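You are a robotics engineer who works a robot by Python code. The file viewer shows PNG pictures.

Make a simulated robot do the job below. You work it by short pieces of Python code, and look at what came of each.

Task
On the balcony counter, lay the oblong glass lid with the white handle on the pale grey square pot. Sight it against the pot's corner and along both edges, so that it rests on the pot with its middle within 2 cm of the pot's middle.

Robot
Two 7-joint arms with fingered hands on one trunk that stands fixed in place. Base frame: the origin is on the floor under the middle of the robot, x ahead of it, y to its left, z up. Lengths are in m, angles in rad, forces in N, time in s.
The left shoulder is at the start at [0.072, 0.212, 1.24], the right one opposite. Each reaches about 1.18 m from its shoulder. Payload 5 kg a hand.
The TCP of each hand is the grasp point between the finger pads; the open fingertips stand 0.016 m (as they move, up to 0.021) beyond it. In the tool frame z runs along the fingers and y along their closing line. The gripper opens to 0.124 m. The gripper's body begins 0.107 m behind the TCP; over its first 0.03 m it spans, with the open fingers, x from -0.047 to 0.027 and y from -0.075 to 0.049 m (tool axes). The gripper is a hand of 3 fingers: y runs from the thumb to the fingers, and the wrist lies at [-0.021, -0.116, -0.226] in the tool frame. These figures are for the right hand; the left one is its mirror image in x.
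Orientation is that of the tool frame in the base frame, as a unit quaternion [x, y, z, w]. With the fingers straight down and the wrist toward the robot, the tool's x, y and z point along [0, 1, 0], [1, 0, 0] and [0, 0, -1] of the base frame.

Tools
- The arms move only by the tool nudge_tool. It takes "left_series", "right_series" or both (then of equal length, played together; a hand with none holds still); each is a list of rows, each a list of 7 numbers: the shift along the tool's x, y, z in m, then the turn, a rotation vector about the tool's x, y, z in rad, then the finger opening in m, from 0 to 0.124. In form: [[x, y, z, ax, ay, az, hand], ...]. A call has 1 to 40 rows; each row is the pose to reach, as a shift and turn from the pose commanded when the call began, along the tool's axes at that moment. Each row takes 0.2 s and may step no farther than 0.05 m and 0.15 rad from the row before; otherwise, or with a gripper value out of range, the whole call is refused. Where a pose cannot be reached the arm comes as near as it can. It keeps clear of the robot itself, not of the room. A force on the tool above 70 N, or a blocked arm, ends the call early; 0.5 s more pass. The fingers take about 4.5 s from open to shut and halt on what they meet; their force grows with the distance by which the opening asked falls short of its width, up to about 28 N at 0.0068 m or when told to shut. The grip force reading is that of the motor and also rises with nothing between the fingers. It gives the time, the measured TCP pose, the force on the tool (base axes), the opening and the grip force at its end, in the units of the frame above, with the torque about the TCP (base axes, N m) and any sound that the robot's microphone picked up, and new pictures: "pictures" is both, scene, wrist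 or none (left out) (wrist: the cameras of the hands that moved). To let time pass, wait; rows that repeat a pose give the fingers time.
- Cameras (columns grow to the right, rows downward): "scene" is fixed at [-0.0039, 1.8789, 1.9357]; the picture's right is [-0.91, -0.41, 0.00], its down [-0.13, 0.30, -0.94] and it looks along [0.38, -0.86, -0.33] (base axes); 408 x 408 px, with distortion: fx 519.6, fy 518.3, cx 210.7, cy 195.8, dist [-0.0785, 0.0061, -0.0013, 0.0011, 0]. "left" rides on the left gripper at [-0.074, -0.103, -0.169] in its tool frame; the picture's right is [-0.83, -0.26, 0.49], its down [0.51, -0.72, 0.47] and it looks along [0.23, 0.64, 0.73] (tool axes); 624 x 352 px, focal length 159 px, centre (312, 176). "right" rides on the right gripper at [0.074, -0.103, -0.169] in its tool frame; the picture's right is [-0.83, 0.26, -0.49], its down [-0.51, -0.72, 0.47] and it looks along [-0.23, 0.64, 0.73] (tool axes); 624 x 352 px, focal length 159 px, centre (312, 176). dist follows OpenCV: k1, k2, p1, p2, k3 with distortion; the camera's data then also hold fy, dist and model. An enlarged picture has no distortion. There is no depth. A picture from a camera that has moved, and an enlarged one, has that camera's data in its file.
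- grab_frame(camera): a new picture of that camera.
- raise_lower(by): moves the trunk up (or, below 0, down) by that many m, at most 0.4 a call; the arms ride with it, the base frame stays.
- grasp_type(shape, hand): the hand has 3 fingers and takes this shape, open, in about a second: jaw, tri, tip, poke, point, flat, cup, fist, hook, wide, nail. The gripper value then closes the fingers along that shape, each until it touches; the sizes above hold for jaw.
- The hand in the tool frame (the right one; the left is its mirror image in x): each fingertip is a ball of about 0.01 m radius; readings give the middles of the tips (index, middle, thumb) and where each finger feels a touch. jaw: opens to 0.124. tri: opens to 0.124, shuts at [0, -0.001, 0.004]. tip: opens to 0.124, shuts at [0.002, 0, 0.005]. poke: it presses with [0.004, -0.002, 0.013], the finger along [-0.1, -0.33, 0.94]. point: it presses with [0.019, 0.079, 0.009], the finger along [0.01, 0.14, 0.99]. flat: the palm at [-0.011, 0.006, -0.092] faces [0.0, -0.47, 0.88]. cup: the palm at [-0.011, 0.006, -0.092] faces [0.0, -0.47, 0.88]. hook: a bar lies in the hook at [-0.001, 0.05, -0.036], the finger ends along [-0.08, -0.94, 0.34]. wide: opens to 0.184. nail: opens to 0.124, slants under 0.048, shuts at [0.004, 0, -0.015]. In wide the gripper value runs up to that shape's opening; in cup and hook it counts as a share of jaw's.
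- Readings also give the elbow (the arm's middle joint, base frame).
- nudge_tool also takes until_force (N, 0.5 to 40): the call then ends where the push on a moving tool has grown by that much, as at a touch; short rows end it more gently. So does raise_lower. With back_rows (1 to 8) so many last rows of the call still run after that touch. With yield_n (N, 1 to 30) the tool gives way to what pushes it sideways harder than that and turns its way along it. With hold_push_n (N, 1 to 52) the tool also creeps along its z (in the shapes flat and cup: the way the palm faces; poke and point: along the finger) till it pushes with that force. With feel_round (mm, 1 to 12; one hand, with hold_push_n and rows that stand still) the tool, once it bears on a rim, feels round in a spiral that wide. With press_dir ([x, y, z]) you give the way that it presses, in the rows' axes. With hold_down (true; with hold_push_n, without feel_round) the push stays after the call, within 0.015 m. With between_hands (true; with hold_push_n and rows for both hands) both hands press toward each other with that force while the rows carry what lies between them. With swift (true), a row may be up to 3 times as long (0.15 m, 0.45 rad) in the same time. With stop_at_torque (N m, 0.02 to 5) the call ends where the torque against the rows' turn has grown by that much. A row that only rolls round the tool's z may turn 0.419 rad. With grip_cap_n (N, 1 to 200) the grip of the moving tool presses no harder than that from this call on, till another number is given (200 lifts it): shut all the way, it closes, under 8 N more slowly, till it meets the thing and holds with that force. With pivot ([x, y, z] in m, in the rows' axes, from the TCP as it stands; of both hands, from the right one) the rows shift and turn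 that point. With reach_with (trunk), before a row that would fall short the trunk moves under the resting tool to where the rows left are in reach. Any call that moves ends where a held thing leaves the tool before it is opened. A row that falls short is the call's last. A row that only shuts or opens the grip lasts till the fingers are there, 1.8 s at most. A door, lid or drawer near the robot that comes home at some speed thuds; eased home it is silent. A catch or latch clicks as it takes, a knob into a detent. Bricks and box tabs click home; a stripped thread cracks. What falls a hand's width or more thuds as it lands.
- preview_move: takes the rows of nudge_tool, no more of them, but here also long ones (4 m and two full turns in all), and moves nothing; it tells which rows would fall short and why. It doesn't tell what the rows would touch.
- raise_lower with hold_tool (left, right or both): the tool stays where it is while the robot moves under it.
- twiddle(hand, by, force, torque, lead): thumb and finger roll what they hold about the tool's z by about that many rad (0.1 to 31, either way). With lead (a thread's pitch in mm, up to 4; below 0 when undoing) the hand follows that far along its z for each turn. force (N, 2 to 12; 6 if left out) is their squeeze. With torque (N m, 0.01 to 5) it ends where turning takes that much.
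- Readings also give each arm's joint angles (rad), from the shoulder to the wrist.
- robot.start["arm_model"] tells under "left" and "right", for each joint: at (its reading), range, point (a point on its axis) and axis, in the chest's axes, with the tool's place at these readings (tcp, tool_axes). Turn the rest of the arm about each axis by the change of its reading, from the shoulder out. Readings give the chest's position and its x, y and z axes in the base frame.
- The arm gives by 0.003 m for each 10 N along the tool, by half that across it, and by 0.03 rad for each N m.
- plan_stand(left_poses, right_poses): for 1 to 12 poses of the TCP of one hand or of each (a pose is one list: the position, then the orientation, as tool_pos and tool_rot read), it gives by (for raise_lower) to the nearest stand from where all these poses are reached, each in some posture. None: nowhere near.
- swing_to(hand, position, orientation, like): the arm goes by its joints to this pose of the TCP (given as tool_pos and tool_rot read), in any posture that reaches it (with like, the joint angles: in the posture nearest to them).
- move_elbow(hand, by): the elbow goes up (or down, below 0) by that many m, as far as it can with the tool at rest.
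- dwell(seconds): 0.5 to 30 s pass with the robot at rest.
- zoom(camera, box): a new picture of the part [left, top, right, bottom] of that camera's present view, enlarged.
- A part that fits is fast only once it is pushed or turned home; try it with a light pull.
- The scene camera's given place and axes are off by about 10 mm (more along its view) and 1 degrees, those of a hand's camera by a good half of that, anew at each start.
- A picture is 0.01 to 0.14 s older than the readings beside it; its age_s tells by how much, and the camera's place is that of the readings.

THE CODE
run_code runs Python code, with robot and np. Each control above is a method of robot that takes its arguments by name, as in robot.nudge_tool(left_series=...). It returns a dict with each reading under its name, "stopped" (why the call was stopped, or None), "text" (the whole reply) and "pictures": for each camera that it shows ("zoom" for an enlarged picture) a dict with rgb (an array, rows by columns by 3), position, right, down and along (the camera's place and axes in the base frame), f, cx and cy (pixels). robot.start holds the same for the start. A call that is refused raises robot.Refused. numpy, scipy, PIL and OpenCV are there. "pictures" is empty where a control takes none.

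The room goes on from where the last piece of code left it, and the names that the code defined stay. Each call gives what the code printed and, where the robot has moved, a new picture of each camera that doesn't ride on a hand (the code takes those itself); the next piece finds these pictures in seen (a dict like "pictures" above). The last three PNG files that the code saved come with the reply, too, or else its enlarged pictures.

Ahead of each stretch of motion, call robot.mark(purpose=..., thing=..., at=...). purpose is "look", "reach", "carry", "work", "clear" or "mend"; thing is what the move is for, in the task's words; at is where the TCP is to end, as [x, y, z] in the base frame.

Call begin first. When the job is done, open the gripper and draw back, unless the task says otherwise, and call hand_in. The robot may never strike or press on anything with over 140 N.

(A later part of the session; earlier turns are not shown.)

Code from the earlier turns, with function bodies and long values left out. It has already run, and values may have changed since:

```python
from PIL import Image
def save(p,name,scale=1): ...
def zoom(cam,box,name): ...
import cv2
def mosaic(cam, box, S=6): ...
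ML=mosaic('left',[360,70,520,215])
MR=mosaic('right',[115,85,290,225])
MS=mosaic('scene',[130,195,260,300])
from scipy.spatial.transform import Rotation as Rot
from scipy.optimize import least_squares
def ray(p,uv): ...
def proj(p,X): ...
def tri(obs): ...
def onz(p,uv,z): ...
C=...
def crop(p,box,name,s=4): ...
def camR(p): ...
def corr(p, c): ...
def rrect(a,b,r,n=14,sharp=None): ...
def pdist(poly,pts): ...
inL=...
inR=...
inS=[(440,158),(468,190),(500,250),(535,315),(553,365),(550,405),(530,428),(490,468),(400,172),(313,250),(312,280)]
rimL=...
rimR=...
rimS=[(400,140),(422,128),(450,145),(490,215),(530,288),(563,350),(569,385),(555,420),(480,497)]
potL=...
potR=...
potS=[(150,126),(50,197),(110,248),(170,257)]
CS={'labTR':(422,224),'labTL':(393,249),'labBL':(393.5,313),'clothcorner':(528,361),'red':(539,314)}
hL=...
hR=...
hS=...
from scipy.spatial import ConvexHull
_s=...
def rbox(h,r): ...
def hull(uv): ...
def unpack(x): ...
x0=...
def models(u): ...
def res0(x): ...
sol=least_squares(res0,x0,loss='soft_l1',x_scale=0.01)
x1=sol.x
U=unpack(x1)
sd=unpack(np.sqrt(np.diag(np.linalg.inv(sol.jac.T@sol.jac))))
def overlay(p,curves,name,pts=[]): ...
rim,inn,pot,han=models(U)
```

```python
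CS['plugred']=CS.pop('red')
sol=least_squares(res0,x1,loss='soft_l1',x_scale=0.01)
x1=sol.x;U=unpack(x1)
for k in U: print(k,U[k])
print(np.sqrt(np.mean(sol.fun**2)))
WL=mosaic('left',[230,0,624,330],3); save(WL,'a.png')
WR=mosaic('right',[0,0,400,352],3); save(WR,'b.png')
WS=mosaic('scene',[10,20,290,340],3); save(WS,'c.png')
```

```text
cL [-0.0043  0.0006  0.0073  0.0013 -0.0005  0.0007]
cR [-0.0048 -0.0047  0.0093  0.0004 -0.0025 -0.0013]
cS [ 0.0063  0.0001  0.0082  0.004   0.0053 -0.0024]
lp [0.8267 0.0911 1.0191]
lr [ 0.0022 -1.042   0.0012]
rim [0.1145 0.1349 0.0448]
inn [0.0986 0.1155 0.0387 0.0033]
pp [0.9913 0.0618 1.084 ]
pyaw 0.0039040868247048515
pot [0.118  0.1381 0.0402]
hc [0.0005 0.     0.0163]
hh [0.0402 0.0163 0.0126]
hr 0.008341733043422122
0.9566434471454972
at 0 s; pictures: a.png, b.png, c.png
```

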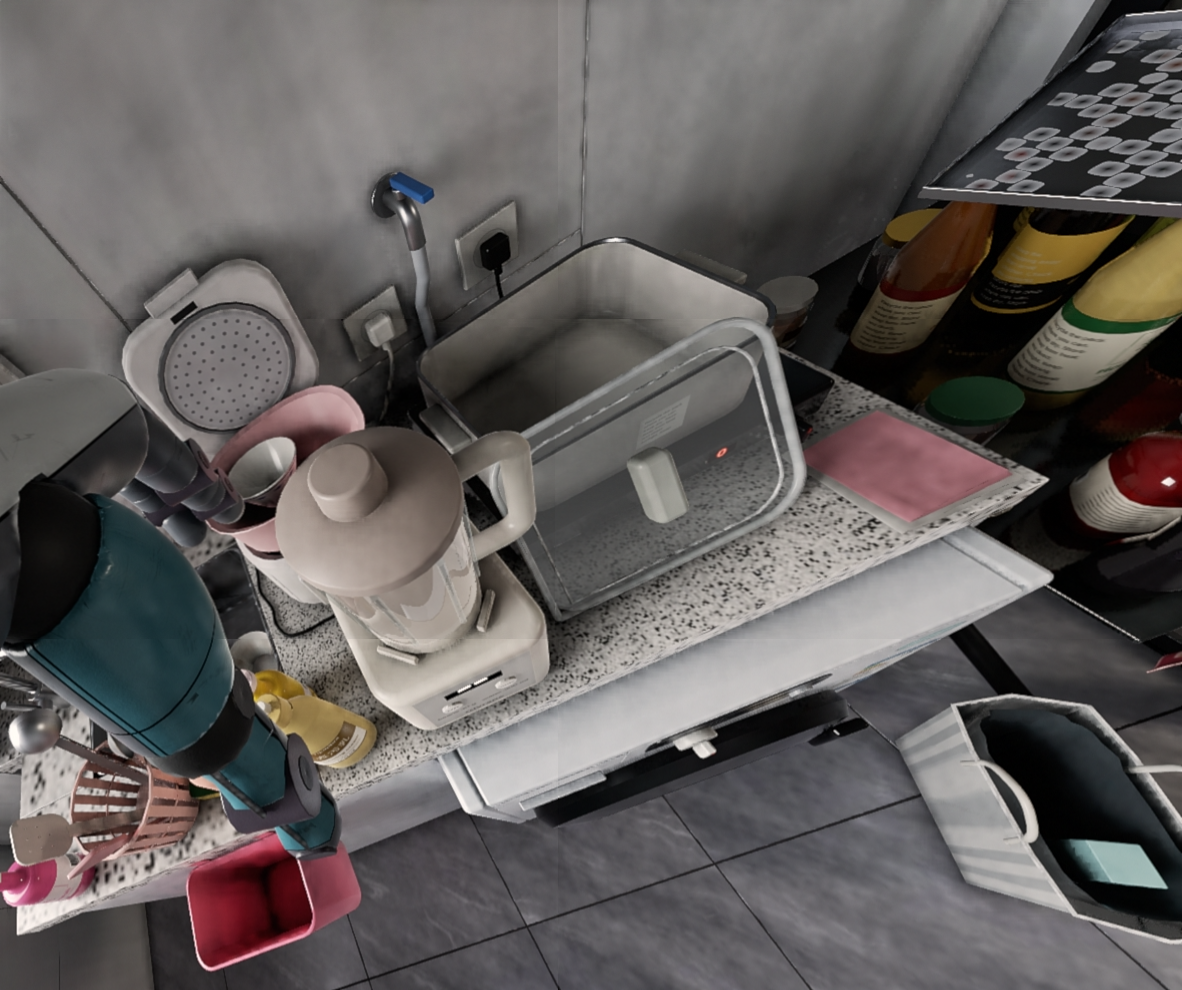

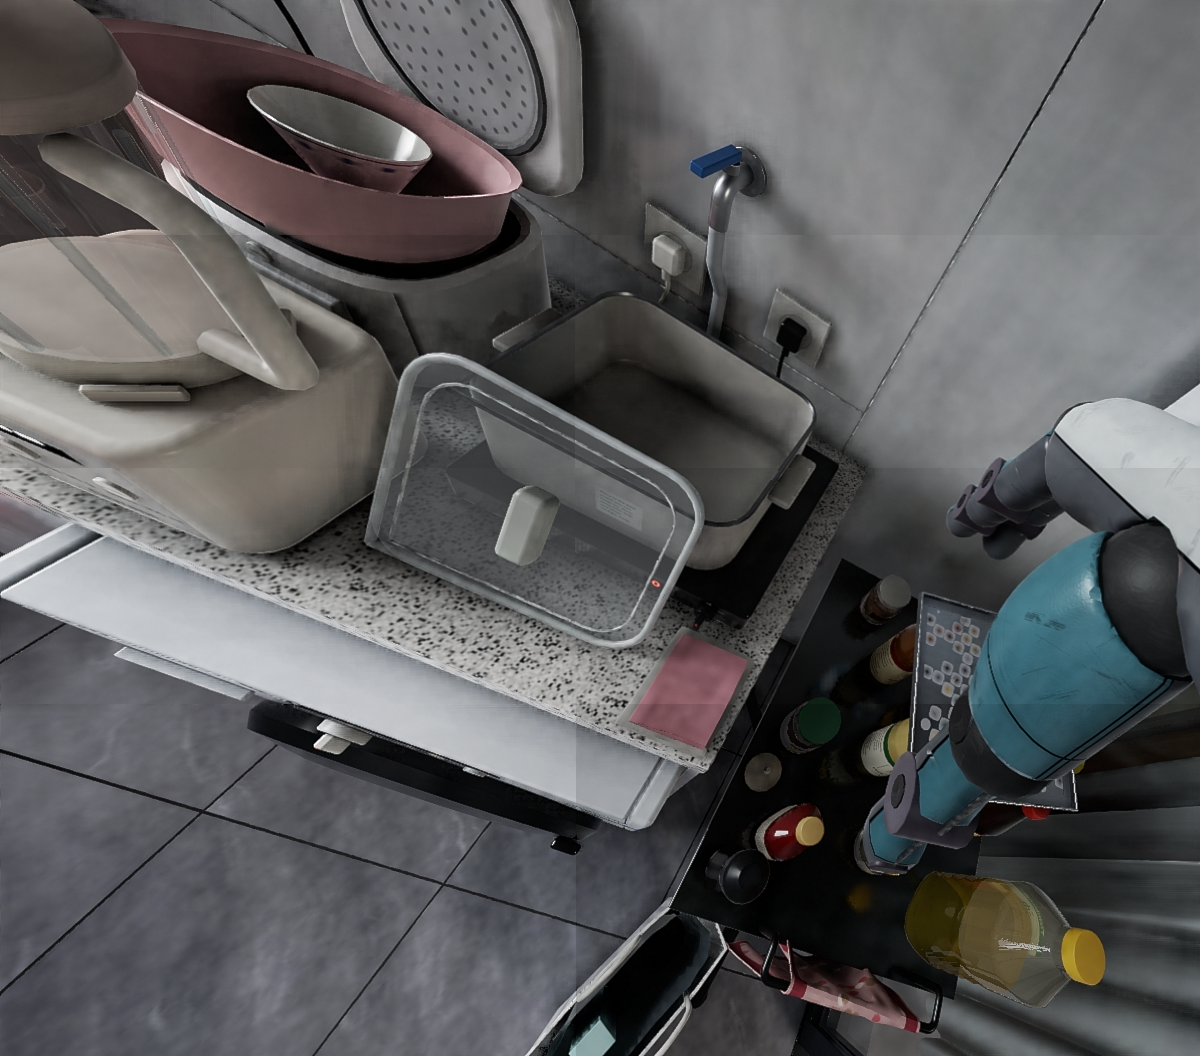

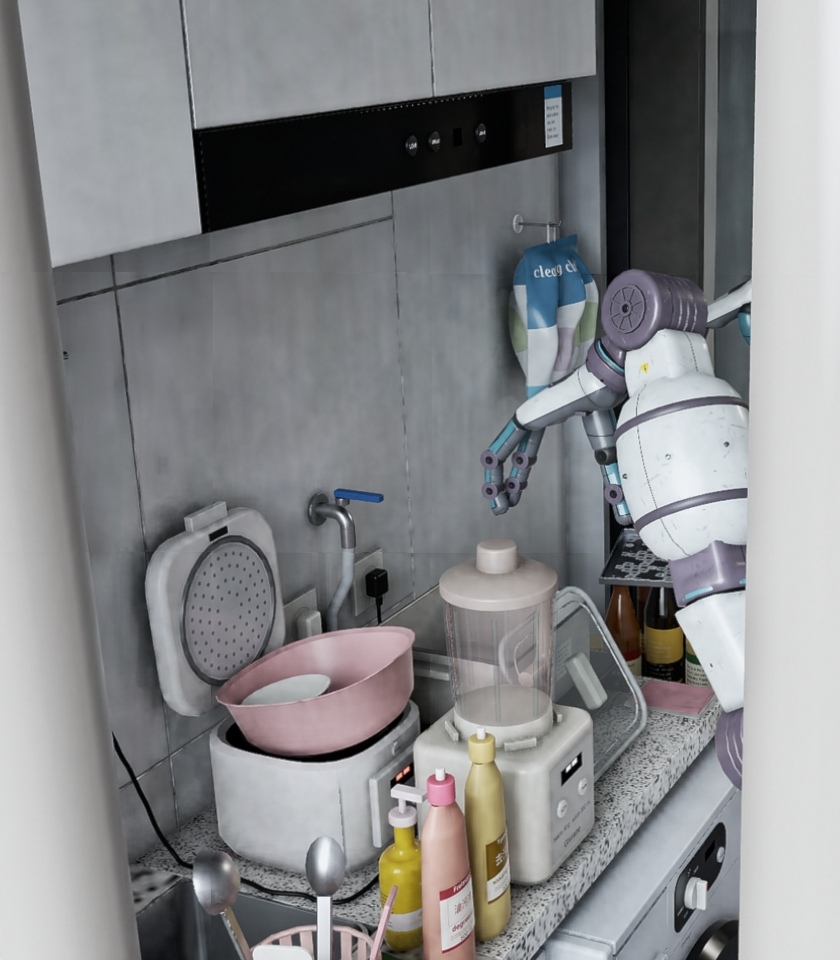

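```python
wl,wr,ws=corr(WL,U['cL']),corr(WR,U['cR']),corr(WS,U['cS'])
for n,o in {
 'shelf far corner':[(wl,(922,190)),(wr,(922,594)),(ws,(601,579))],
 'blender handle top elbow':[(wl,(512,450)),(wr,(170,205))],
 'blender handle low elbow':[(wl,(520,520)),(wr,(297,375))],
 'blender knob':[(wl,(338,472)),(ws,(497,545))],
 'tap tip':[(wl,(427,194)),(wr,(697,168)),(ws,(383,497))],
 'counter FR':[(wl,(1047,480)),(wr,(708,768))],
 'green cap':[(wl,(975,400)),(wr,(820,720))],
 'bowl right':[(wl,(345,392)),(wr,(520,180))],
 'lug':[(wl,(487,610)),(wr,(135,392))],
 }.items(): print(n,*tri(o))
X,_=tri([(wl,(922,190)),(wr,(922,594)),(ws,(601,579))])
print('shelf',onz(wr,(1076,809),X[2]),onz(wr,(910,750),X[2]),onz(wl,(1182,205),X[2]),onz(wl,(1127,15),X[2]))
print('oil cap',[onz(wr,(1085,957),z) for z in (1.0,1.1,1.2)])
print('blender base',onz(wr,(260,552),.915),onz(wr,(372,495),.915))
for xx in (0.85,0.9,0.95):
    for uv in [(203,232),(572,150)]:
        o,d=ray(ws,uv);print('hood',o+d*(xx-o[0])/d[0])
Rl=Rot.from_rotvec(U['lr']).as_matrix()
T=np.diag([-1,1,-1.])
Rg=Rl@T; pg=U['lp']+Rl@[0,0,0.024]
Rp=T; pp=U['pp']+[0,0,0.03]
pose=lambda p,R: list(map(float,p))+list(map(float,Rot.from_matrix(R).as_quat()))
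print(pg,pp)
print(robot.plan_stand(right_poses=[pose(pg,Rg)])['text'])
print(robot.plan_stand(right_poses=[pose(pp,Rp)])['text'])
print(robot.plan_stand(right_poses=[pose(pg,Rg),pose(pp,Rp),pose(pp+[0,0,.04],Rp)])['text'])
```

```text
shelf far corner [ 0.9736 -0.3164  1.0108] [array([ 5.5, -2.1]), array([-0.7, -0.4]), array([-1.4,  0.7])]
blender handle top elbow [0.7993 0.238  1.2486] [array([-3.8, -5.2]), array([-5.7,  6.8])]
blender handle low elbow [0.8043 0.2354 1.1235] [array([-0., -0.]), array([-0.,  0.])]
blender knob [0.807  0.3507 1.3143] [array([-0.4, -0.5]), array([0.3, 0.2])]
tap tip [1.1047 0.1259 1.2713] [array([1.3, 0.8]), array([-0.5, -0.3]), array([-0.9, -0.7])]
counter FR [ 0.6984 -0.1769  0.9126] [array([-0.5, -0.3]), array([-0.2,  0.4])]
green cap [ 0.8171 -0.2936  0.8227] [array([-0.6, -0.3]), array([-0.2,  0.4])]
bowl right [1.0791 0.2937 1.1446] [array([-4.6, -8.1]), array([-5.1, 10.4])]
lug [0.7563 0.3023 1.0884] [array([0., 0.]), array([ 0.1, -0. ])]
shelf [ 0.7974 -0.6149  1.0108] [ 0.7777 -0.365   1.0108] [ 0.8271 -0.353   1.0108] [ 1.0337 -0.5535  1.0108]
oil cap [array([ 0.6544, -0.6515,  1.    ]), array([ 0.6481, -0.5584,  1.1   ]), array([ 0.6418, -0.4654,  1.2   ])]
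blender base [0.7244 0.2789 0.915 ] [0.8124 0.265  0.915 ]
hood [0.85   0.7873 1.738 ]
hood [0.85   0.0344 1.7393]
hood [0.9    0.7237 1.7268]
hood [ 0.9    -0.073   1.7281]
hood [0.95   0.66   1.7155]
hood [ 0.95   -0.1805  1.7169]
[0.806  0.0911 1.0312] [0.9913 0.0618 1.114 ]
by: 0.0
by: None
by: None
at 0 s; pictures: scene
```

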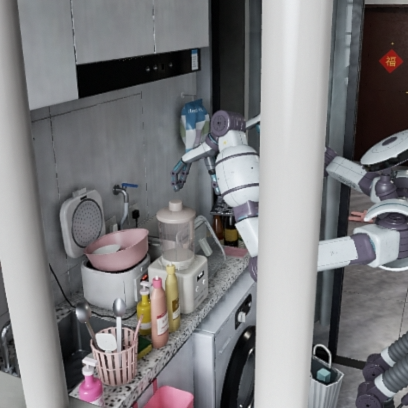

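```python
AM=robot.start['arm_model']['right']
st=robot.start
def fk(q,rd=st,full=False):
    R=np.eye(3);t=np.zeros(3);pts=[]
    for i in range(7):
        a=np.array(AM['axis'][i]);a/=np.linalg.norm(a);p=np.array(AM['point'][i])
        pts.append(R@p+t)
        Ri=Rot.from_rotvec(a*(q[i]-AM['at'][i])).as_matrix()
        t=R@(p-Ri@p)+t;R=R@Ri
    Cc=np.array(rd['chest axes']).T;c=np.array(rd['chest position'])
    p=Cc@(R@np.array(AM['tcp'])+t)+c;Rt=Cc@R@np.array(AM['tool_axes']).T
    if full: return p,Rt,np.array(pts)@Cc.T+c
    return p,Rt
q0=np.array(st['right_joint angles'])
print(*fk(q0,full=True),sep='\n')
lo,hi=np.array(AM['range']).T
def ik(p,R,q,w=0.01,rd=st):
    q=np.clip(q,lo+1e-3,hi-1e-3)
    def f(x):
        a,b=fk(x,rd);return np.r_[(a-p)*10,Rot.from_matrix(b@R.T).as_rotvec()*3,w*(x-q)]
    s=least_squares(f,q,bounds=(lo,hi));return s.x,np.linalg.norm(s.fun[:3])/10,np.linalg.norm(s.fun[3:6])/3
Ry=lambda d: Rot.from_euler('y',d,degrees=True).as_matrix()
Rx=lambda d: Rot.from_euler('x',d,degrees=True).as_matrix()
Rz=lambda d: Rot.from_euler('z',d,degrees=True).as_matrix()
for th in (0,3,6,9,12,15,20,25):
    R=Ry(-th)@T
    print(th,R[:,2],robot.plan_stand(right_poses=[pose(pg,Rl@R),pose(pp,R),pose(pp+[0,0,.03],R)])['text'],ik(pp,R,q0))
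R0=Rot.from_quat(st['right_tool_rot']).as_matrix()
print(robot.plan_stand(right_poses=[pose(pg,Rl@R0),pose(pp,R0),pose(pp+[0,0,.03],R0)])['text'],ik(pp,R0,q0),ik(pg,Rl@R0,q0))
```

```text
[ 0.7188 -0.2078  1.3853]
[[ 0.0005  1.     -0.0008]
 [ 1.     -0.0005  0.0007]
 [ 0.0007 -0.0008 -1.    ]]
[[ 0.0709 -0.129   1.2403]
 [ 0.0709 -0.2127  1.2403]
 [ 0.1831 -0.3021  1.2453]
 [ 0.4591 -0.4913  1.2839]
 [ 0.5256 -0.4202  1.3924]
 [ 0.6031 -0.2293  1.6108]
 [ 0.6362 -0.2293  1.5669]]
0 [ 0.  0. -1.] by: None (array([ 2.089 , -0.1208, -0.6423,  0.1566,  1.2819, -1.5173, -1.3063]), np.float64(0.021776434916276306), np.float64(0.06148667821921064))
3 [ 0.0523  0.     -0.9986] by: None (array([ 2.0907, -0.1228, -0.6486,  0.1568,  1.279 , -1.4949, -1.3318]), np.float64(0.015052727310345492), np.float64(0.04252729403171072))
6 [ 0.1045  0.     -0.9945] by: None (array([ 2.092 , -0.1243, -0.6573,  0.1575,  1.2793, -1.472 , -1.3568]), np.float64(0.008301706278077326), np.float64(0.023449031926947878))
9 [ 0.1564  0.     -0.9877] by: None (array([ 2.0908, -0.1238, -0.6692,  0.1644,  1.2829, -1.4495, -1.3785]), np.float64(0.0015281885840376817), np.float64(0.004305310882821939))
12 [ 0.2079  0.     -0.9781] by: None (array([ 1.9949, -0.0362, -0.7259,  0.4377,  1.3039, -1.4436, -1.2664]), np.float64(4.051326574048342e-05), np.float64(0.00010743852880903861))
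15 [ 0.2588  0.     -0.9659] by: None (array([ 1.948 ,  0.0128, -0.7531,  0.5814,  1.305 , -1.4153, -1.2195]), np.float64(2.5131737962862944e-05), np.float64(6.557948104929593e-05))
20 [ 0.342   0.     -0.9397] by: None (array([ 1.8966,  0.073 , -0.7875,  0.7481,  1.296 , -1.3578, -1.1765]), np.float64(1.6838271034613525e-05), np.float64(4.439668293580912e-05))
25 [ 0.4226  0.     -0.9063] by: 0.0 (array([ 1.8594,  0.1227, -0.8187,  0.8765,  1.2797, -1.2933, -1.1502]), np.float64(1.3216789230532267e-05), np.float64(3.6489674900730106e-05))
by: 0.0 (array([ 1.9486,  0.1022, -1.0854,  0.958 ,  0.7656, -1.4174,  0.732 ]), np.float64(6.871954571070974e-06), np.float64(9.865292895280555e-06)) (array([ 1.6557,  0.4057, -1.5663,  1.9076, -0.5033, -1.5078,  1.6009]), np.float64(4.3796612839227094e-06), np.float64(3.339459507852936e-05))
at 0 s; pictures: scene
```

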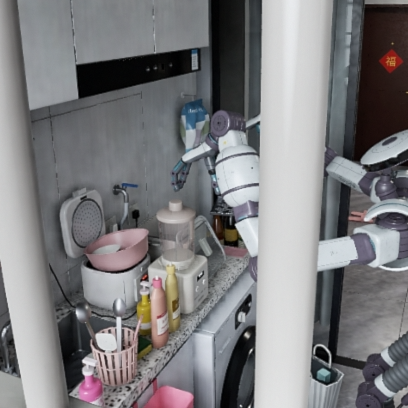

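```python
Rd=np.array([[0,1,0],[1,0,0],[0,0,-1.]]).T
cmd={'p':np.array(st['right_tool_pos']),'R':Rot.from_quat(st['right_tool_rot']).as_matrix()}
def mkrows(path):
    rows=[]
    for p,R,g in path:
        rows.append([*map(float,cmd['R'].T@(p-cmd['p'])),*map(float,Rot.from_matrix(cmd['R'].T@R).as_rotvec()),float(g)])
    return rows
def steps(path):
    ps=np.array([cmd['p']]+[a[0] for a in path]);Rs=[cmd['R']]+[a[1] for a in path]
    return np.linalg.norm(np.diff(ps,axis=0),axis=1).max(),max(Rot.from_matrix(Rs[i].T@Rs[i+1]).magnitude() for i in range(len(path)))
def go(path,**kw):
    r=robot.nudge_tool(right_series=mkrows(path),**kw)
    if r['stopped'] is None: cmd['p'],cmd['R']=np.array(path[-1][0]),path[-1][1]
    else: cmd['p'],cmd['R']=np.array(r['right_tool_pos']),Rot.from_quat(r['right_tool_rot']).as_matrix()
    print(r['text']);return r
ss=lambda s:(lambda t:t*t*(3-2*t))(np.clip(s,0,1))
def slerp(Ra,Rb,s): return Ra@Rot.from_rotvec(s*Rot.from_matrix(Ra.T@Rb).as_rotvec()).as_matrix()
def bez(P,s):
    P=np.array(P,float)
    while len(P)>1:P=P[:-1]*(1-s)+P[1:]*s
    return P[0]
Rl=Ry(-59.7); n=Rl[:,2]
Rg=Rl@Rd
pg=U['lp']+Rl@[0,0.003,0.021]
pre=pg+n*0.065
N=16
path=[(bez([cmd['p'],cmd['p']+[-0.03,0.12,-0.07],pre+n*0.09,pre],ss(i/N)),slerp(cmd['R'],Rg,ss(i/(N-2))),0.124-0.016*ss(i/(N-4))) for i in range(1,N+1)]
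print(steps(path))
print(robot.preview_move(right_series=mkrows(path+[(pg,Rg,.108)]))['text'])
q=q0
for p,R,g in path[1::2]+[(pg,Rg,.1)]:
    q,e1,e2=ik(p,R,q);pts=fk(q,full=True)[2];print(p,q,round(e1,4),'elbow',pts[3],'wrist',pts[5])
```

```text
(np.float64(0.05105101858404992), 0.11102989914762412)
every row is in reach
right fingertips at the last pose, as now bent (base frame): [[0.848, 0.103, 1.09], [0.849, 0.078, 1.09], [0.774, 0.095, 0.967]]
[ 0.7167 -0.1908  1.3752] [ 2.0667  0.6727 -0.7649  1.8061  1.1066 -1.9795  0.8199] 0.0 elbow [ 0.4599 -0.4914  1.275 ] wrist [ 0.5884 -0.2119  1.5938]
[ 0.7078 -0.1468  1.3433] [ 2.0004  0.6703 -0.7895  1.9797  0.9832 -1.9095  0.9311] 0.0 elbow [ 0.4624 -0.49    1.2485] wrist [ 0.5484 -0.1679  1.5404]
[ 0.6988 -0.0821  1.2868] [ 1.9076  0.6366 -0.8893  2.1768  0.7192 -1.8393  1.0822] 0.0 elbow [ 0.4715 -0.4748  1.2082] wrist [ 0.5029 -0.1033  1.4476]
[ 0.6961 -0.0112  1.2145] [ 1.8083  0.5633 -1.0972  2.291   0.3069 -1.7931  1.2244] 0.0 elbow [ 0.4846 -0.4412  1.1578] wrist [ 0.4695 -0.0325  1.3282]
[0.7043 0.0475 1.1447] [ 1.722   0.483  -1.3317  2.264  -0.1185 -1.743   1.3373] 0.0 elbow [ 0.4909 -0.4041  1.1092] wrist [0.4594 0.0262 1.2101]
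[0.7226 0.0818 1.0945] [ 1.6672  0.4304 -1.481   2.1593 -0.3998 -1.6837  1.4346] 0.0 elbow [ 0.4902 -0.3799  1.0778] wrist [0.4707 0.0604 1.1228]
[0.743  0.0932 1.0692] [ 1.6454  0.4109 -1.5306  2.0754 -0.5003 -1.6354  1.4936] 0.0 elbow [ 0.4889 -0.3709  1.0658] wrist [0.4899 0.0718 1.083 ]
[0.7525 0.0941 1.0625] [ 1.6424  0.4088 -1.5336  2.0486 -0.504  -1.6147  1.5076] 0.0 elbow [ 0.4886 -0.37    1.0643] wrist [0.4994 0.0728 1.0763]
[0.8086 0.0941 1.0297] [ 1.6332  0.3976 -1.5427  1.8955 -0.5184 -1.4947  1.5843] 0.0 elbow [ 0.4885 -0.3649  1.0595] wrist [0.5555 0.0727 1.0435]
at 0 s; pictures: scene
```

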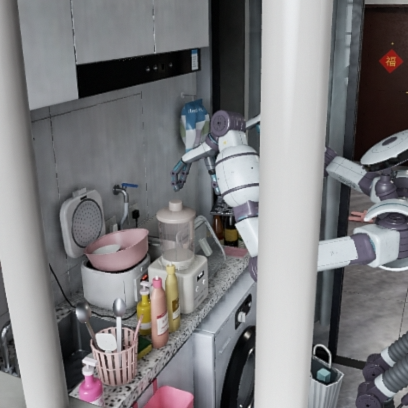

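```python
N=18
path=[(bez([cmd['p'],cmd['p']+[-0.03,0.12,-0.07],pre+n*0.09,pre],ss(i/N)),slerp(cmd['R'],Rg,ss(i/(N-2))),0.108) for i in range(1,N+1)]
print(steps(path))
robot.mark(purpose='reach',thing='white handle of the glass lid',at=[float(v) for v in pg])
r1=go(path)
l1=robot.grab_frame(camera='left')['pictures']['left'];p1=robot.grab_frame(camera='right')['pictures']['right']
save(p1,'b.png',2)
ML1=mosaic('left',[360,70,560,260]); save(ML1,'a.png')
```

```text
(np.float64(0.04535765369072251), 0.09730711931263775)
clock: 4.1
left_tool_pos: [0.6858, 0.4215, 1.4021]
left_tool_rot: [0.707, 0.707, 0.0, 0.0]
left_ft_force: [0.3, 0.6, 0.4]
left_wrist_torque: [0.0, 0.01, 0.01]
left_gripper_width: 0.1239
left_grasp_force: 0.1
left_shape: jaw
left_fingertips: [[-0.0089, 0.0713, 0.0041], [0.0159, 0.0704, 0.0053], [-0.0003, -0.0714, 0.0013]]
left_joint angles: [2.005, 0.934, -0.552, 1.665, 1.189, -2.011, 0.44]
left_elbow: [0.3741, 0.5866, 1.2611]
right_tool_pos: [0.752, 0.0948, 1.0632]
right_tool_rot: [0.614, 0.613, 0.352, 0.351]
right_ft_force: [-0.2, -0.6, -0.2]
right_wrist_torque: [-0.01, 0.0, 0.02]
right_gripper_width: 0.1091
right_grasp_force: 0.1
right_shape: jaw
right_fingertips: [[0.0076, 0.0642, 0.0048], [-0.0159, 0.0633, 0.0056], [-0.0002, -0.0653, 0.0035]]
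right_joint angles: [1.752, 0.407, -1.646, 2.051, -0.44, -1.669, 1.602]
right_elbow: [0.5052, -0.3665, 1.1067]
right joints allow a turn about the tool's z of: [1.92, -2.269]
trunk travel left (down, up): [-0.434, 0.129]
chest position: [0.0533, 0.0008, 1.2495]
chest axes: [[0.8897, 0.0, -0.4566], [0.0, 1.0, 0.0], [0.4566, 0.0, 0.8897]]
at 4 s; pictures: scene, b.png, a.png
```

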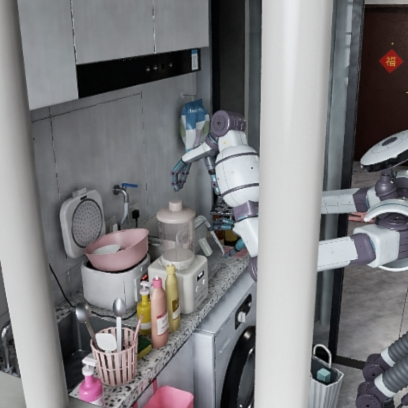

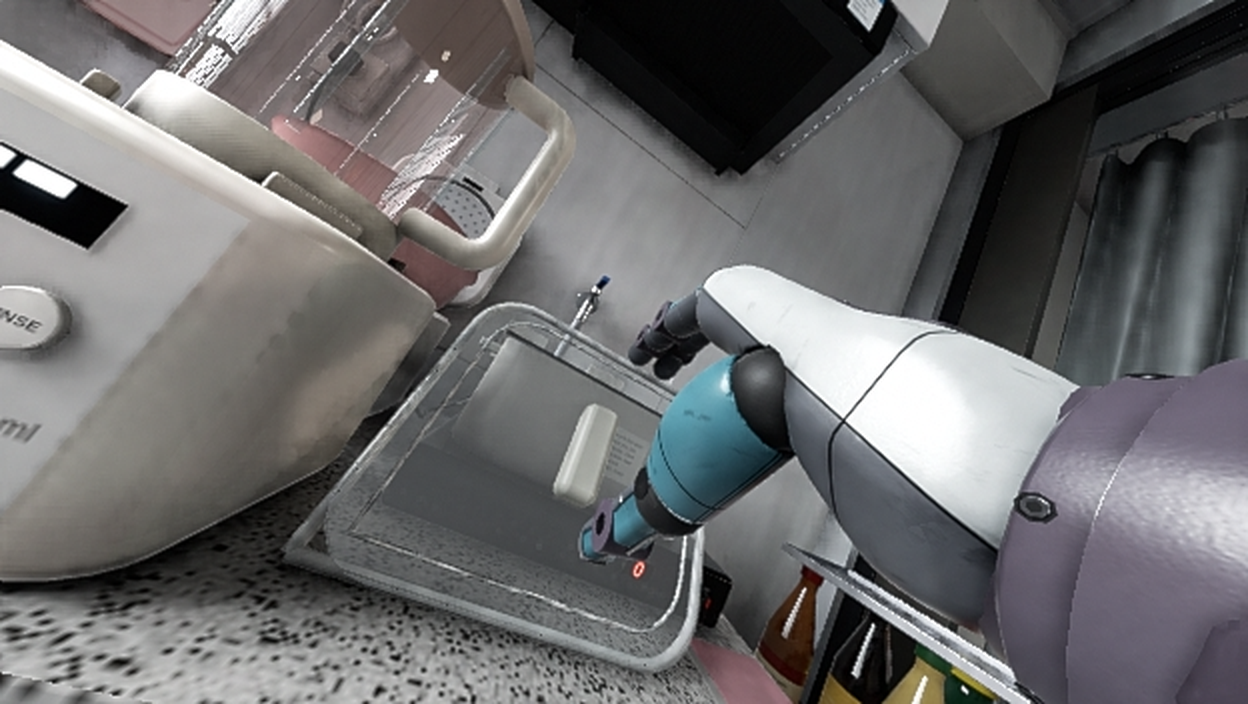

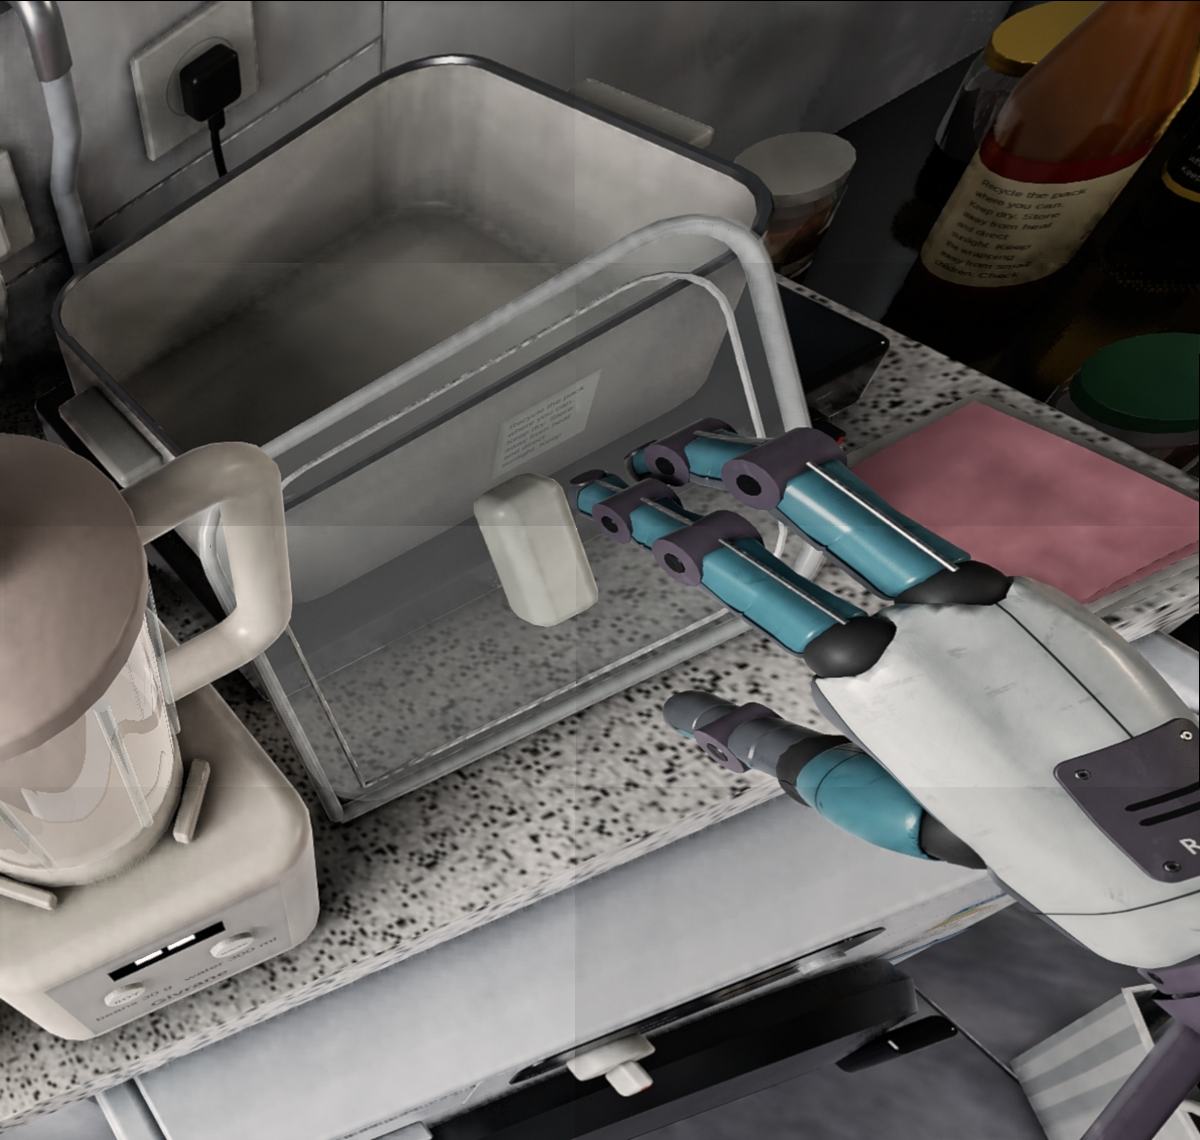

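```python
MR1=mosaic('right',[135,135,375,345],5)
MS1=mosaic('scene',[170,195,270,280],6)
def tips(r,h='right'):
    return np.array(r[h+'_fingertips'])@Rot.from_quat(r[h+'_tool_rot']).as_matrix().T+r[h+'_tool_pos']
def circ(q,X,r=.01):
    c=proj(q,X);rad=q['f']*r/((X-q['position'])@q['along']);th=np.linspace(0,2*np.pi,30)
    return c+rad*np.c_[np.cos(th),np.sin(th)]
rim,inn,pot,han=models(U)
for p,c,nm in [(ML1,'cL','a'),(MR1,'cR','b'),(MS1,'cS','c')]:
    q=corr(p,U[c]);overlay(q,[(proj(q,rim),(255,0,0)),(proj(q,inn),(0,255,0)),(proj(q,pot),(255,255,0)),(hull(proj(q,han)),(0,255,255))]+[(circ(q,t),(255,0,255)) for t in tips(r1)],nm+'.png')
```

```text
at 4 s; pictures: a.png, b.png, c.png
```

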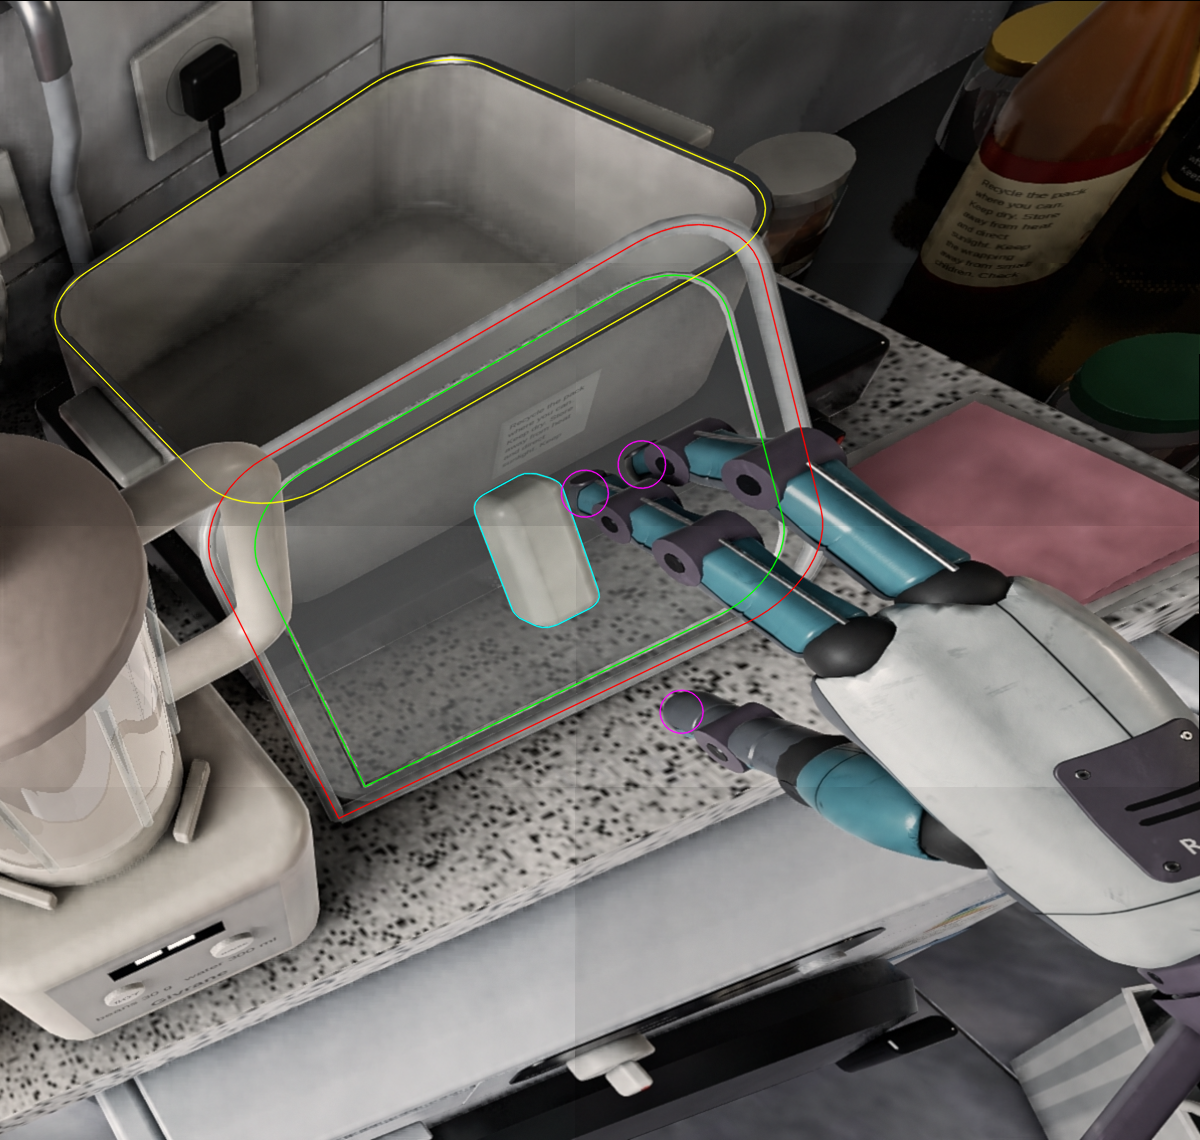

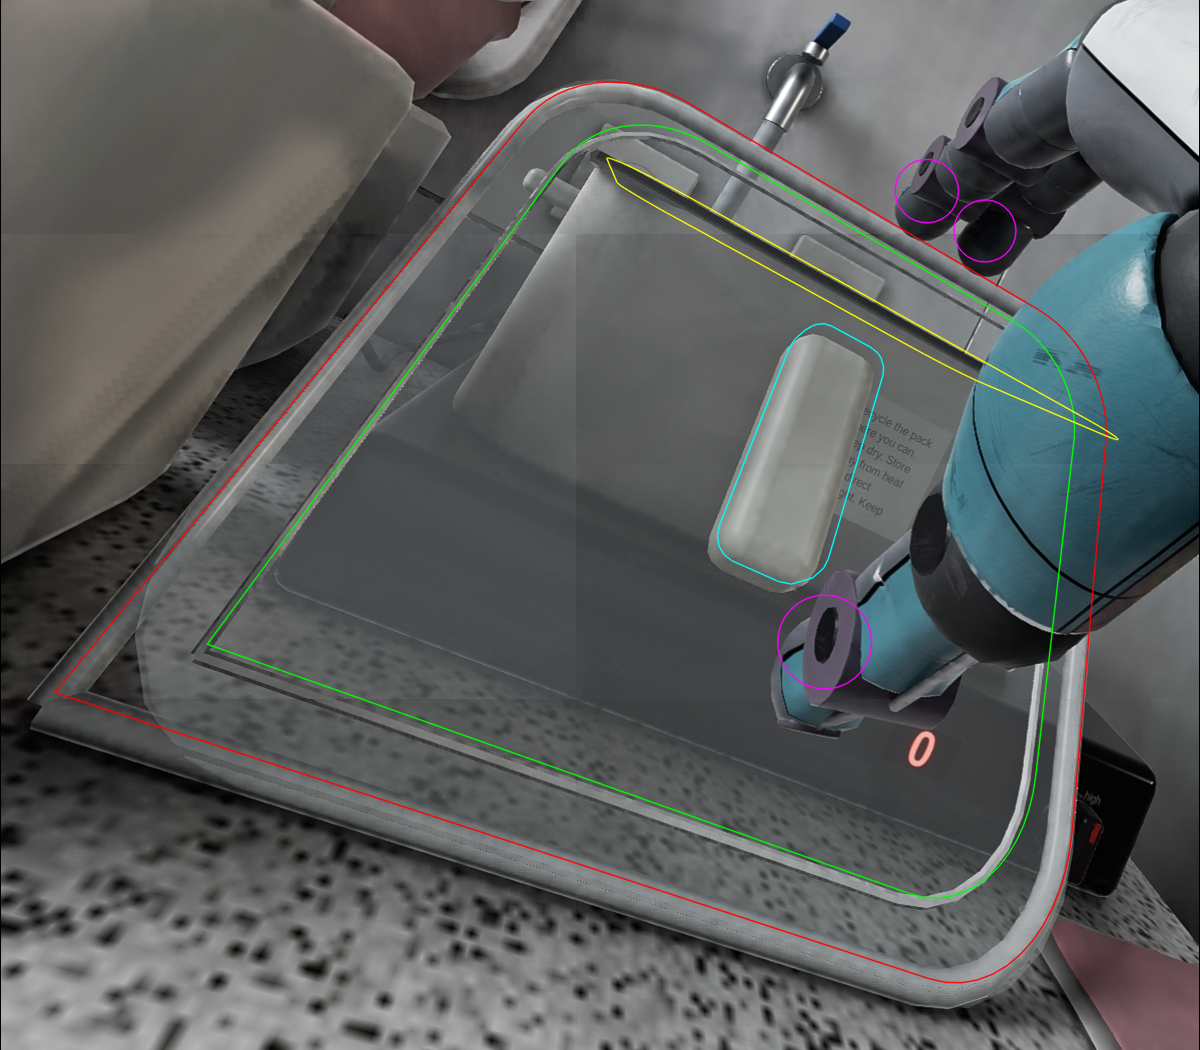

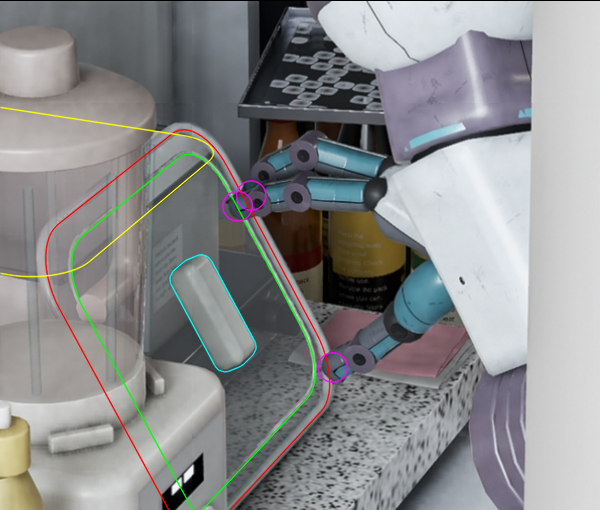

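```python
inR1=[(195,657),(280,545),(400,375),(500,240),(570,155),(620,134),(680,143),(800,207),(950,292),(1036,700),(1028,790),(1005,860),(970,892),(930,903),(880,891),(700,826),(500,757),(350,708)]
rimR1=[(230,490),(400,280),(500,160),(560,103),(610,93),(670,106),(800,177),(950,268),(1075,680),(1063,800),(1050,900),(1010,965),(950,990),(880,975),(700,916),(500,851),(300,788)]
hR1=[(782,352),(800,336),(820,335),(865,355),(874,372),(850,460),(820,570),(805,587),(780,592),(740,579),(715,565),(708,545),(745,445)]
potR1=[(620,168),(700,213),(800,270),(900,325),(975,368)]
CR1={'red':(922,749),'sockTL':(803,236),'plugred':(1095,832)}
def res1(x):
    u=unpack(x); L=corr(ML,u['cL']);R_=corr(MR,u['cR']);S=corr(MS,u['cS']);R1=corr(MR1,u['cR']+x[45:51])
    rim,inn,pot,han=models(u)
    r=[u['cL'][:3]/.007,u['cL'][3:]/.004,u['cR'][:3]/.007,u['cR'][3:]/.004,u['cS'][:3]/.012,u['cS'][3:]/[.007,.007,.015],x[45:48]/.002,x[48:51]/.0007]
    for c,a,b,d,h,w in [(L,rimL,inL,potL,hL,1),(R_,rimR,inR,potR,hR,1),(S,rimS,inS,potS,hS,1),(R1,rimR1,inR1,potR1,hR1,1.6)]:
        r+=[pdist(proj(c,rim),a)/2.5/w,pdist(proj(c,inn),b)/1.5/w,pdist(proj(c,pot),d)/1.5/w,pdist(hull(proj(c,han)),h)/w]
    for k,(a,b) in C.items():
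        obs=[(L,a),(R_,b)]+([(S,CS[k])] if k in CS else [])+([(R1,CR1[k])] if k in CR1 else [])
        X,_=tri(obs)
        r+=[(proj(p,X)-uv)/1.5 for p,uv in obs]
    return np.concatenate(r)
sol=least_squares(res1,np.r_[x1,np.zeros(6)],loss='soft_l1',x_scale=0.01)
x2=sol.x;U2=unpack(x2)
sd=unpack(np.sqrt(np.diag(np.linalg.inv(sol.jac.T@sol.jac))))
for k in U2: print(k,U2[k],'+-',sd[k])
print(x2[45:],np.sqrt(np.mean(sol.fun**2)))
rim,inn,pot,han=models(U2)
for p,c,nm in [(ML1,'cL','a'),(MR1,'cR','b'),(MS1,'cS','c')]:
    q=corr(p,U2[c]);overlay(q,[(proj(q,rim),(255,0,0)),(proj(q,inn),(0,255,0)),(proj(q,pot),(255,255,0)),(hull(proj(q,han)),(0,255,255))]+[(circ(q,t),(255,0,255)) for t in tips(r1)],nm+'.png')
```

```text
cL [-0.0034  0.0003  0.0056  0.0005 -0.0012  0.0021] +- [0.0033 0.0033 0.0034 0.0029 0.0025 0.0022]
cR [-0.0035 -0.0033  0.0092  0.0017 -0.0033  0.0001] +- [0.0034 0.0032 0.003  0.003  0.0027 0.002 ]
cS [ 0.0074 -0.0008  0.0083  0.0031  0.0077 -0.0082] +- [0.0038 0.0031 0.005  0.0062 0.0084 0.0096]
lp [0.8301 0.0905 1.0178] +- [0.0017 0.0035 0.0021]
lr [-0.0007 -1.0418  0.0036] +- [0.0032 0.0044 0.004 ]
rim [0.1148 0.1348 0.0443] +- [0.0005 0.0006 0.0014]
inn [0.0986 0.116  0.0386 0.0032] +- [0.0004 0.0005 0.0009 0.0005]
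pp [0.9953 0.0613 1.083 ] +- [0.0017 0.0037 0.0019]
pyaw 0.005124932268392909 +- 0.0055768439794488854
pot [0.1186 0.1386 0.0405] +- [0.0007 0.0006 0.0013]
hc [ 0.0003 -0.      0.0162] +- [0.0003 0.0002 0.0005]
hh [0.0404 0.0165 0.0125] +- [0.0004 0.0003 0.0004]
hr 0.008464512516577294 +- 0.0008298524767743481
[ 0.001   0.      0.0002  0.     -0.0001 -0.    ] 0.9415234923651739
at 4 s; pictures: a.png, b.png, c.png
```

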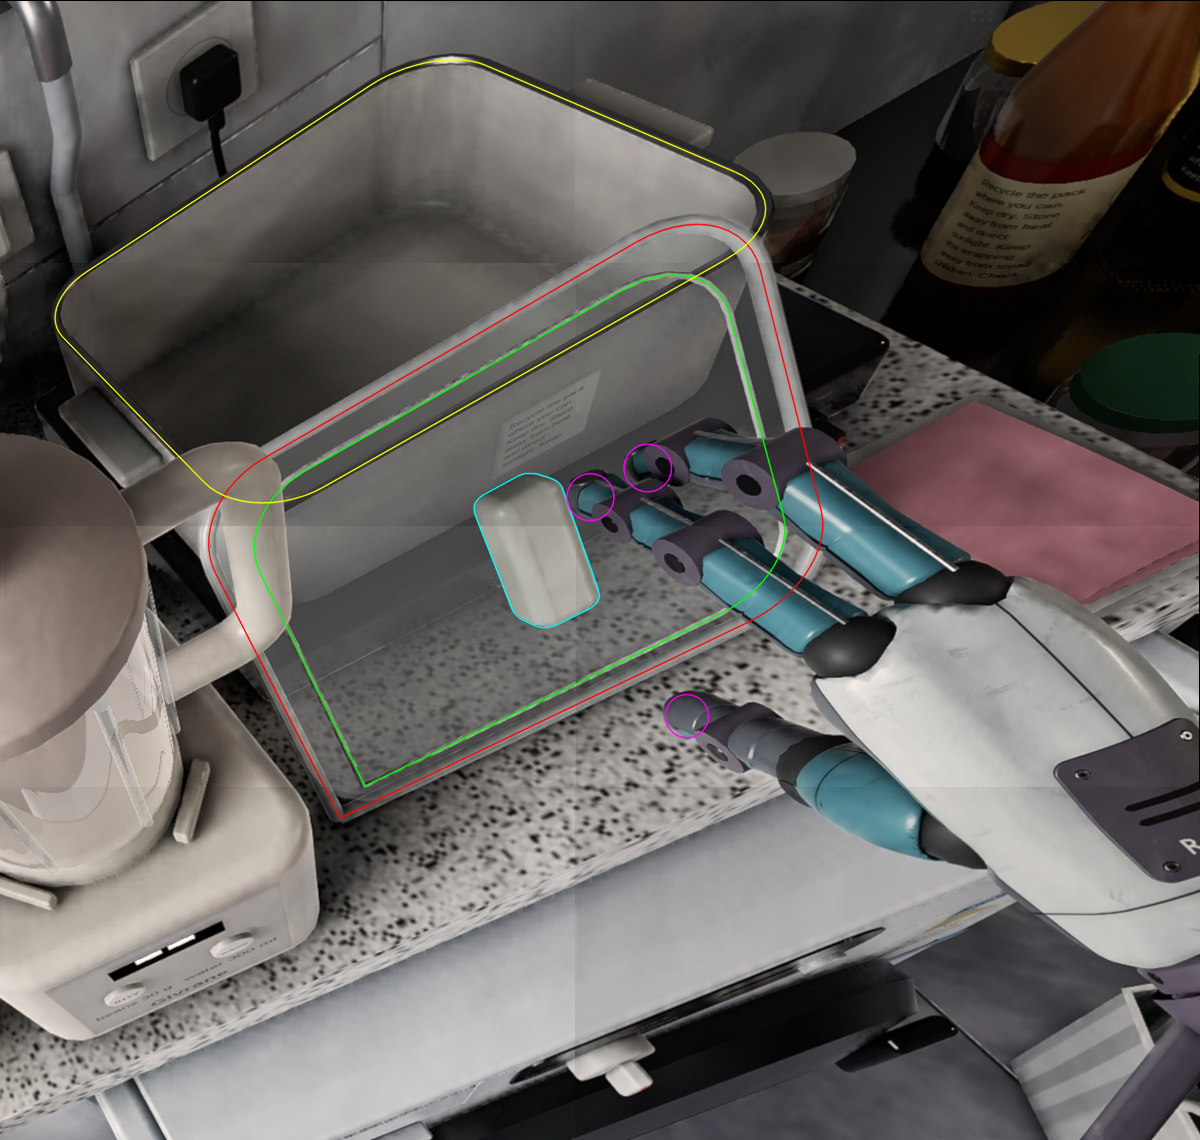

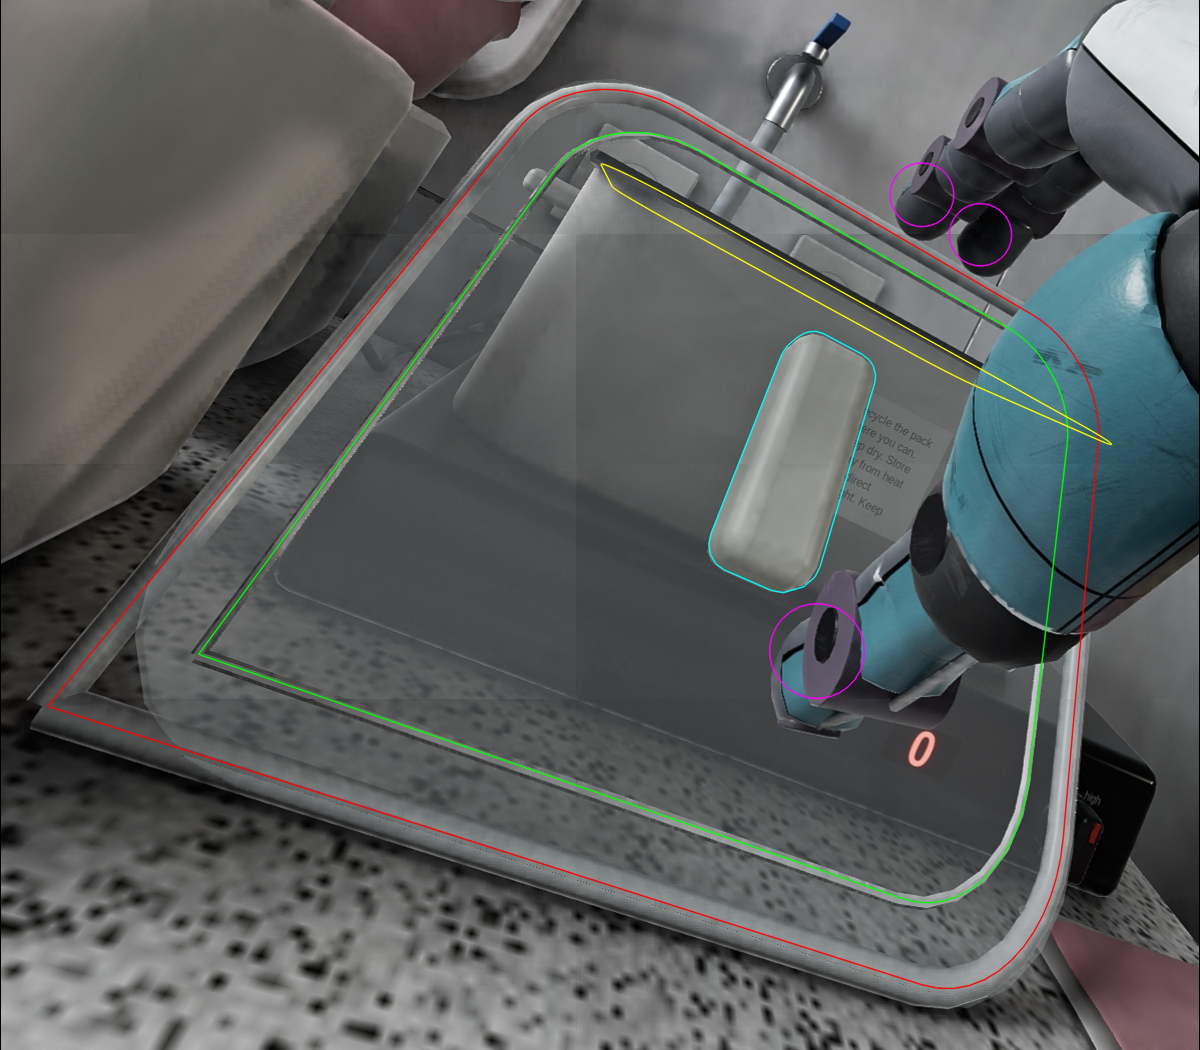

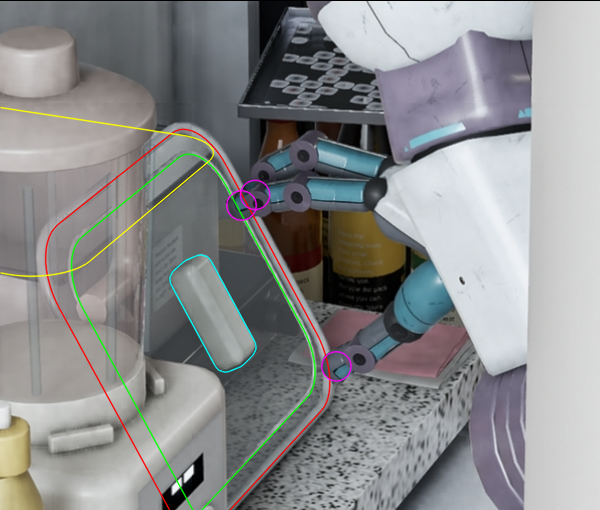

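```python
pg=U2['lp']+Rl@[0,0.0028,0.0205]
p0=cmd['p'].copy()
path=[(p0+(pg-p0)*i/12,Rg,0.102) for i in range(1,13)]
robot.mark(purpose='reach',thing='white handle of the glass lid',at=[float(v) for v in pg])
r2=go(path,until_force=3.5)
ML2=mosaic('left',[400,110,520,215]);MR2=mosaic('right',[250,140,370,310],5);MS2=mosaic('scene',[170,195,270,280],6)
for p,c,nm in [(ML2,'cL','a'),(MR2,'cR','b'),(MS2,'cS','c')]:
    q=corr(p,U2[c]);overlay(q,[(proj(q,rim),(255,0,0)),(hull(proj(q,han)),(0,255,255))]+[(circ(q,t),(255,0,255)) for t in tips(r2)],nm+'.png')
```

```text
clock: 7.3
left_tool_pos: [0.686, 0.4215, 1.402]
left_tool_rot: [0.707, 0.707, 0.0, 0.0]
left_ft_force: [-0.8, -0.2, 0.3]
left_wrist_torque: [0.0, 0.01, -0.01]
left_gripper_width: 0.1239
left_grasp_force: 0.1
left_shape: jaw
left_fingertips: [[-0.0089, 0.0713, 0.0041], [0.0159, 0.0704, 0.0053], [-0.0003, -0.0714, 0.0013]]
left_joint angles: [2.004, 0.934, -0.552, 1.665, 1.189, -2.011, 0.44]
left_elbow: [0.3731, 0.5847, 1.2586]
right_tool_pos: [0.8122, 0.0941, 1.0299]
right_tool_rot: [0.614, 0.613, 0.352, 0.351]
right_ft_force: [0.1, -0.1, -0.2]
right_wrist_torque: [0.02, 0.01, -0.01]
right_gripper_width: 0.1008
right_grasp_force: 0.1
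right_shape: jaw
right_fingertips: [[0.008, 0.0597, 0.0052], [-0.016, 0.0609, 0.005], [0.0, -0.0616, 0.0042]]
right_joint angles: [1.74, 0.396, -1.66, 1.89, -0.454, -1.539, 1.681]
right_elbow: [0.5039, -0.3675, 1.0995]
right joints allow a turn about the tool's z of: [2.269, -2.094]
trunk travel left (down, up): [-0.434, 0.129]
chest position: [0.0534, 0.0008, 1.2499]
chest axes: [[0.8899, 0.0, -0.4562], [0.0, 1.0, 0.0], [0.4562, 0.0, 0.8899]]
at 7 s; pictures: scene, a.png, b.png, c.png
```

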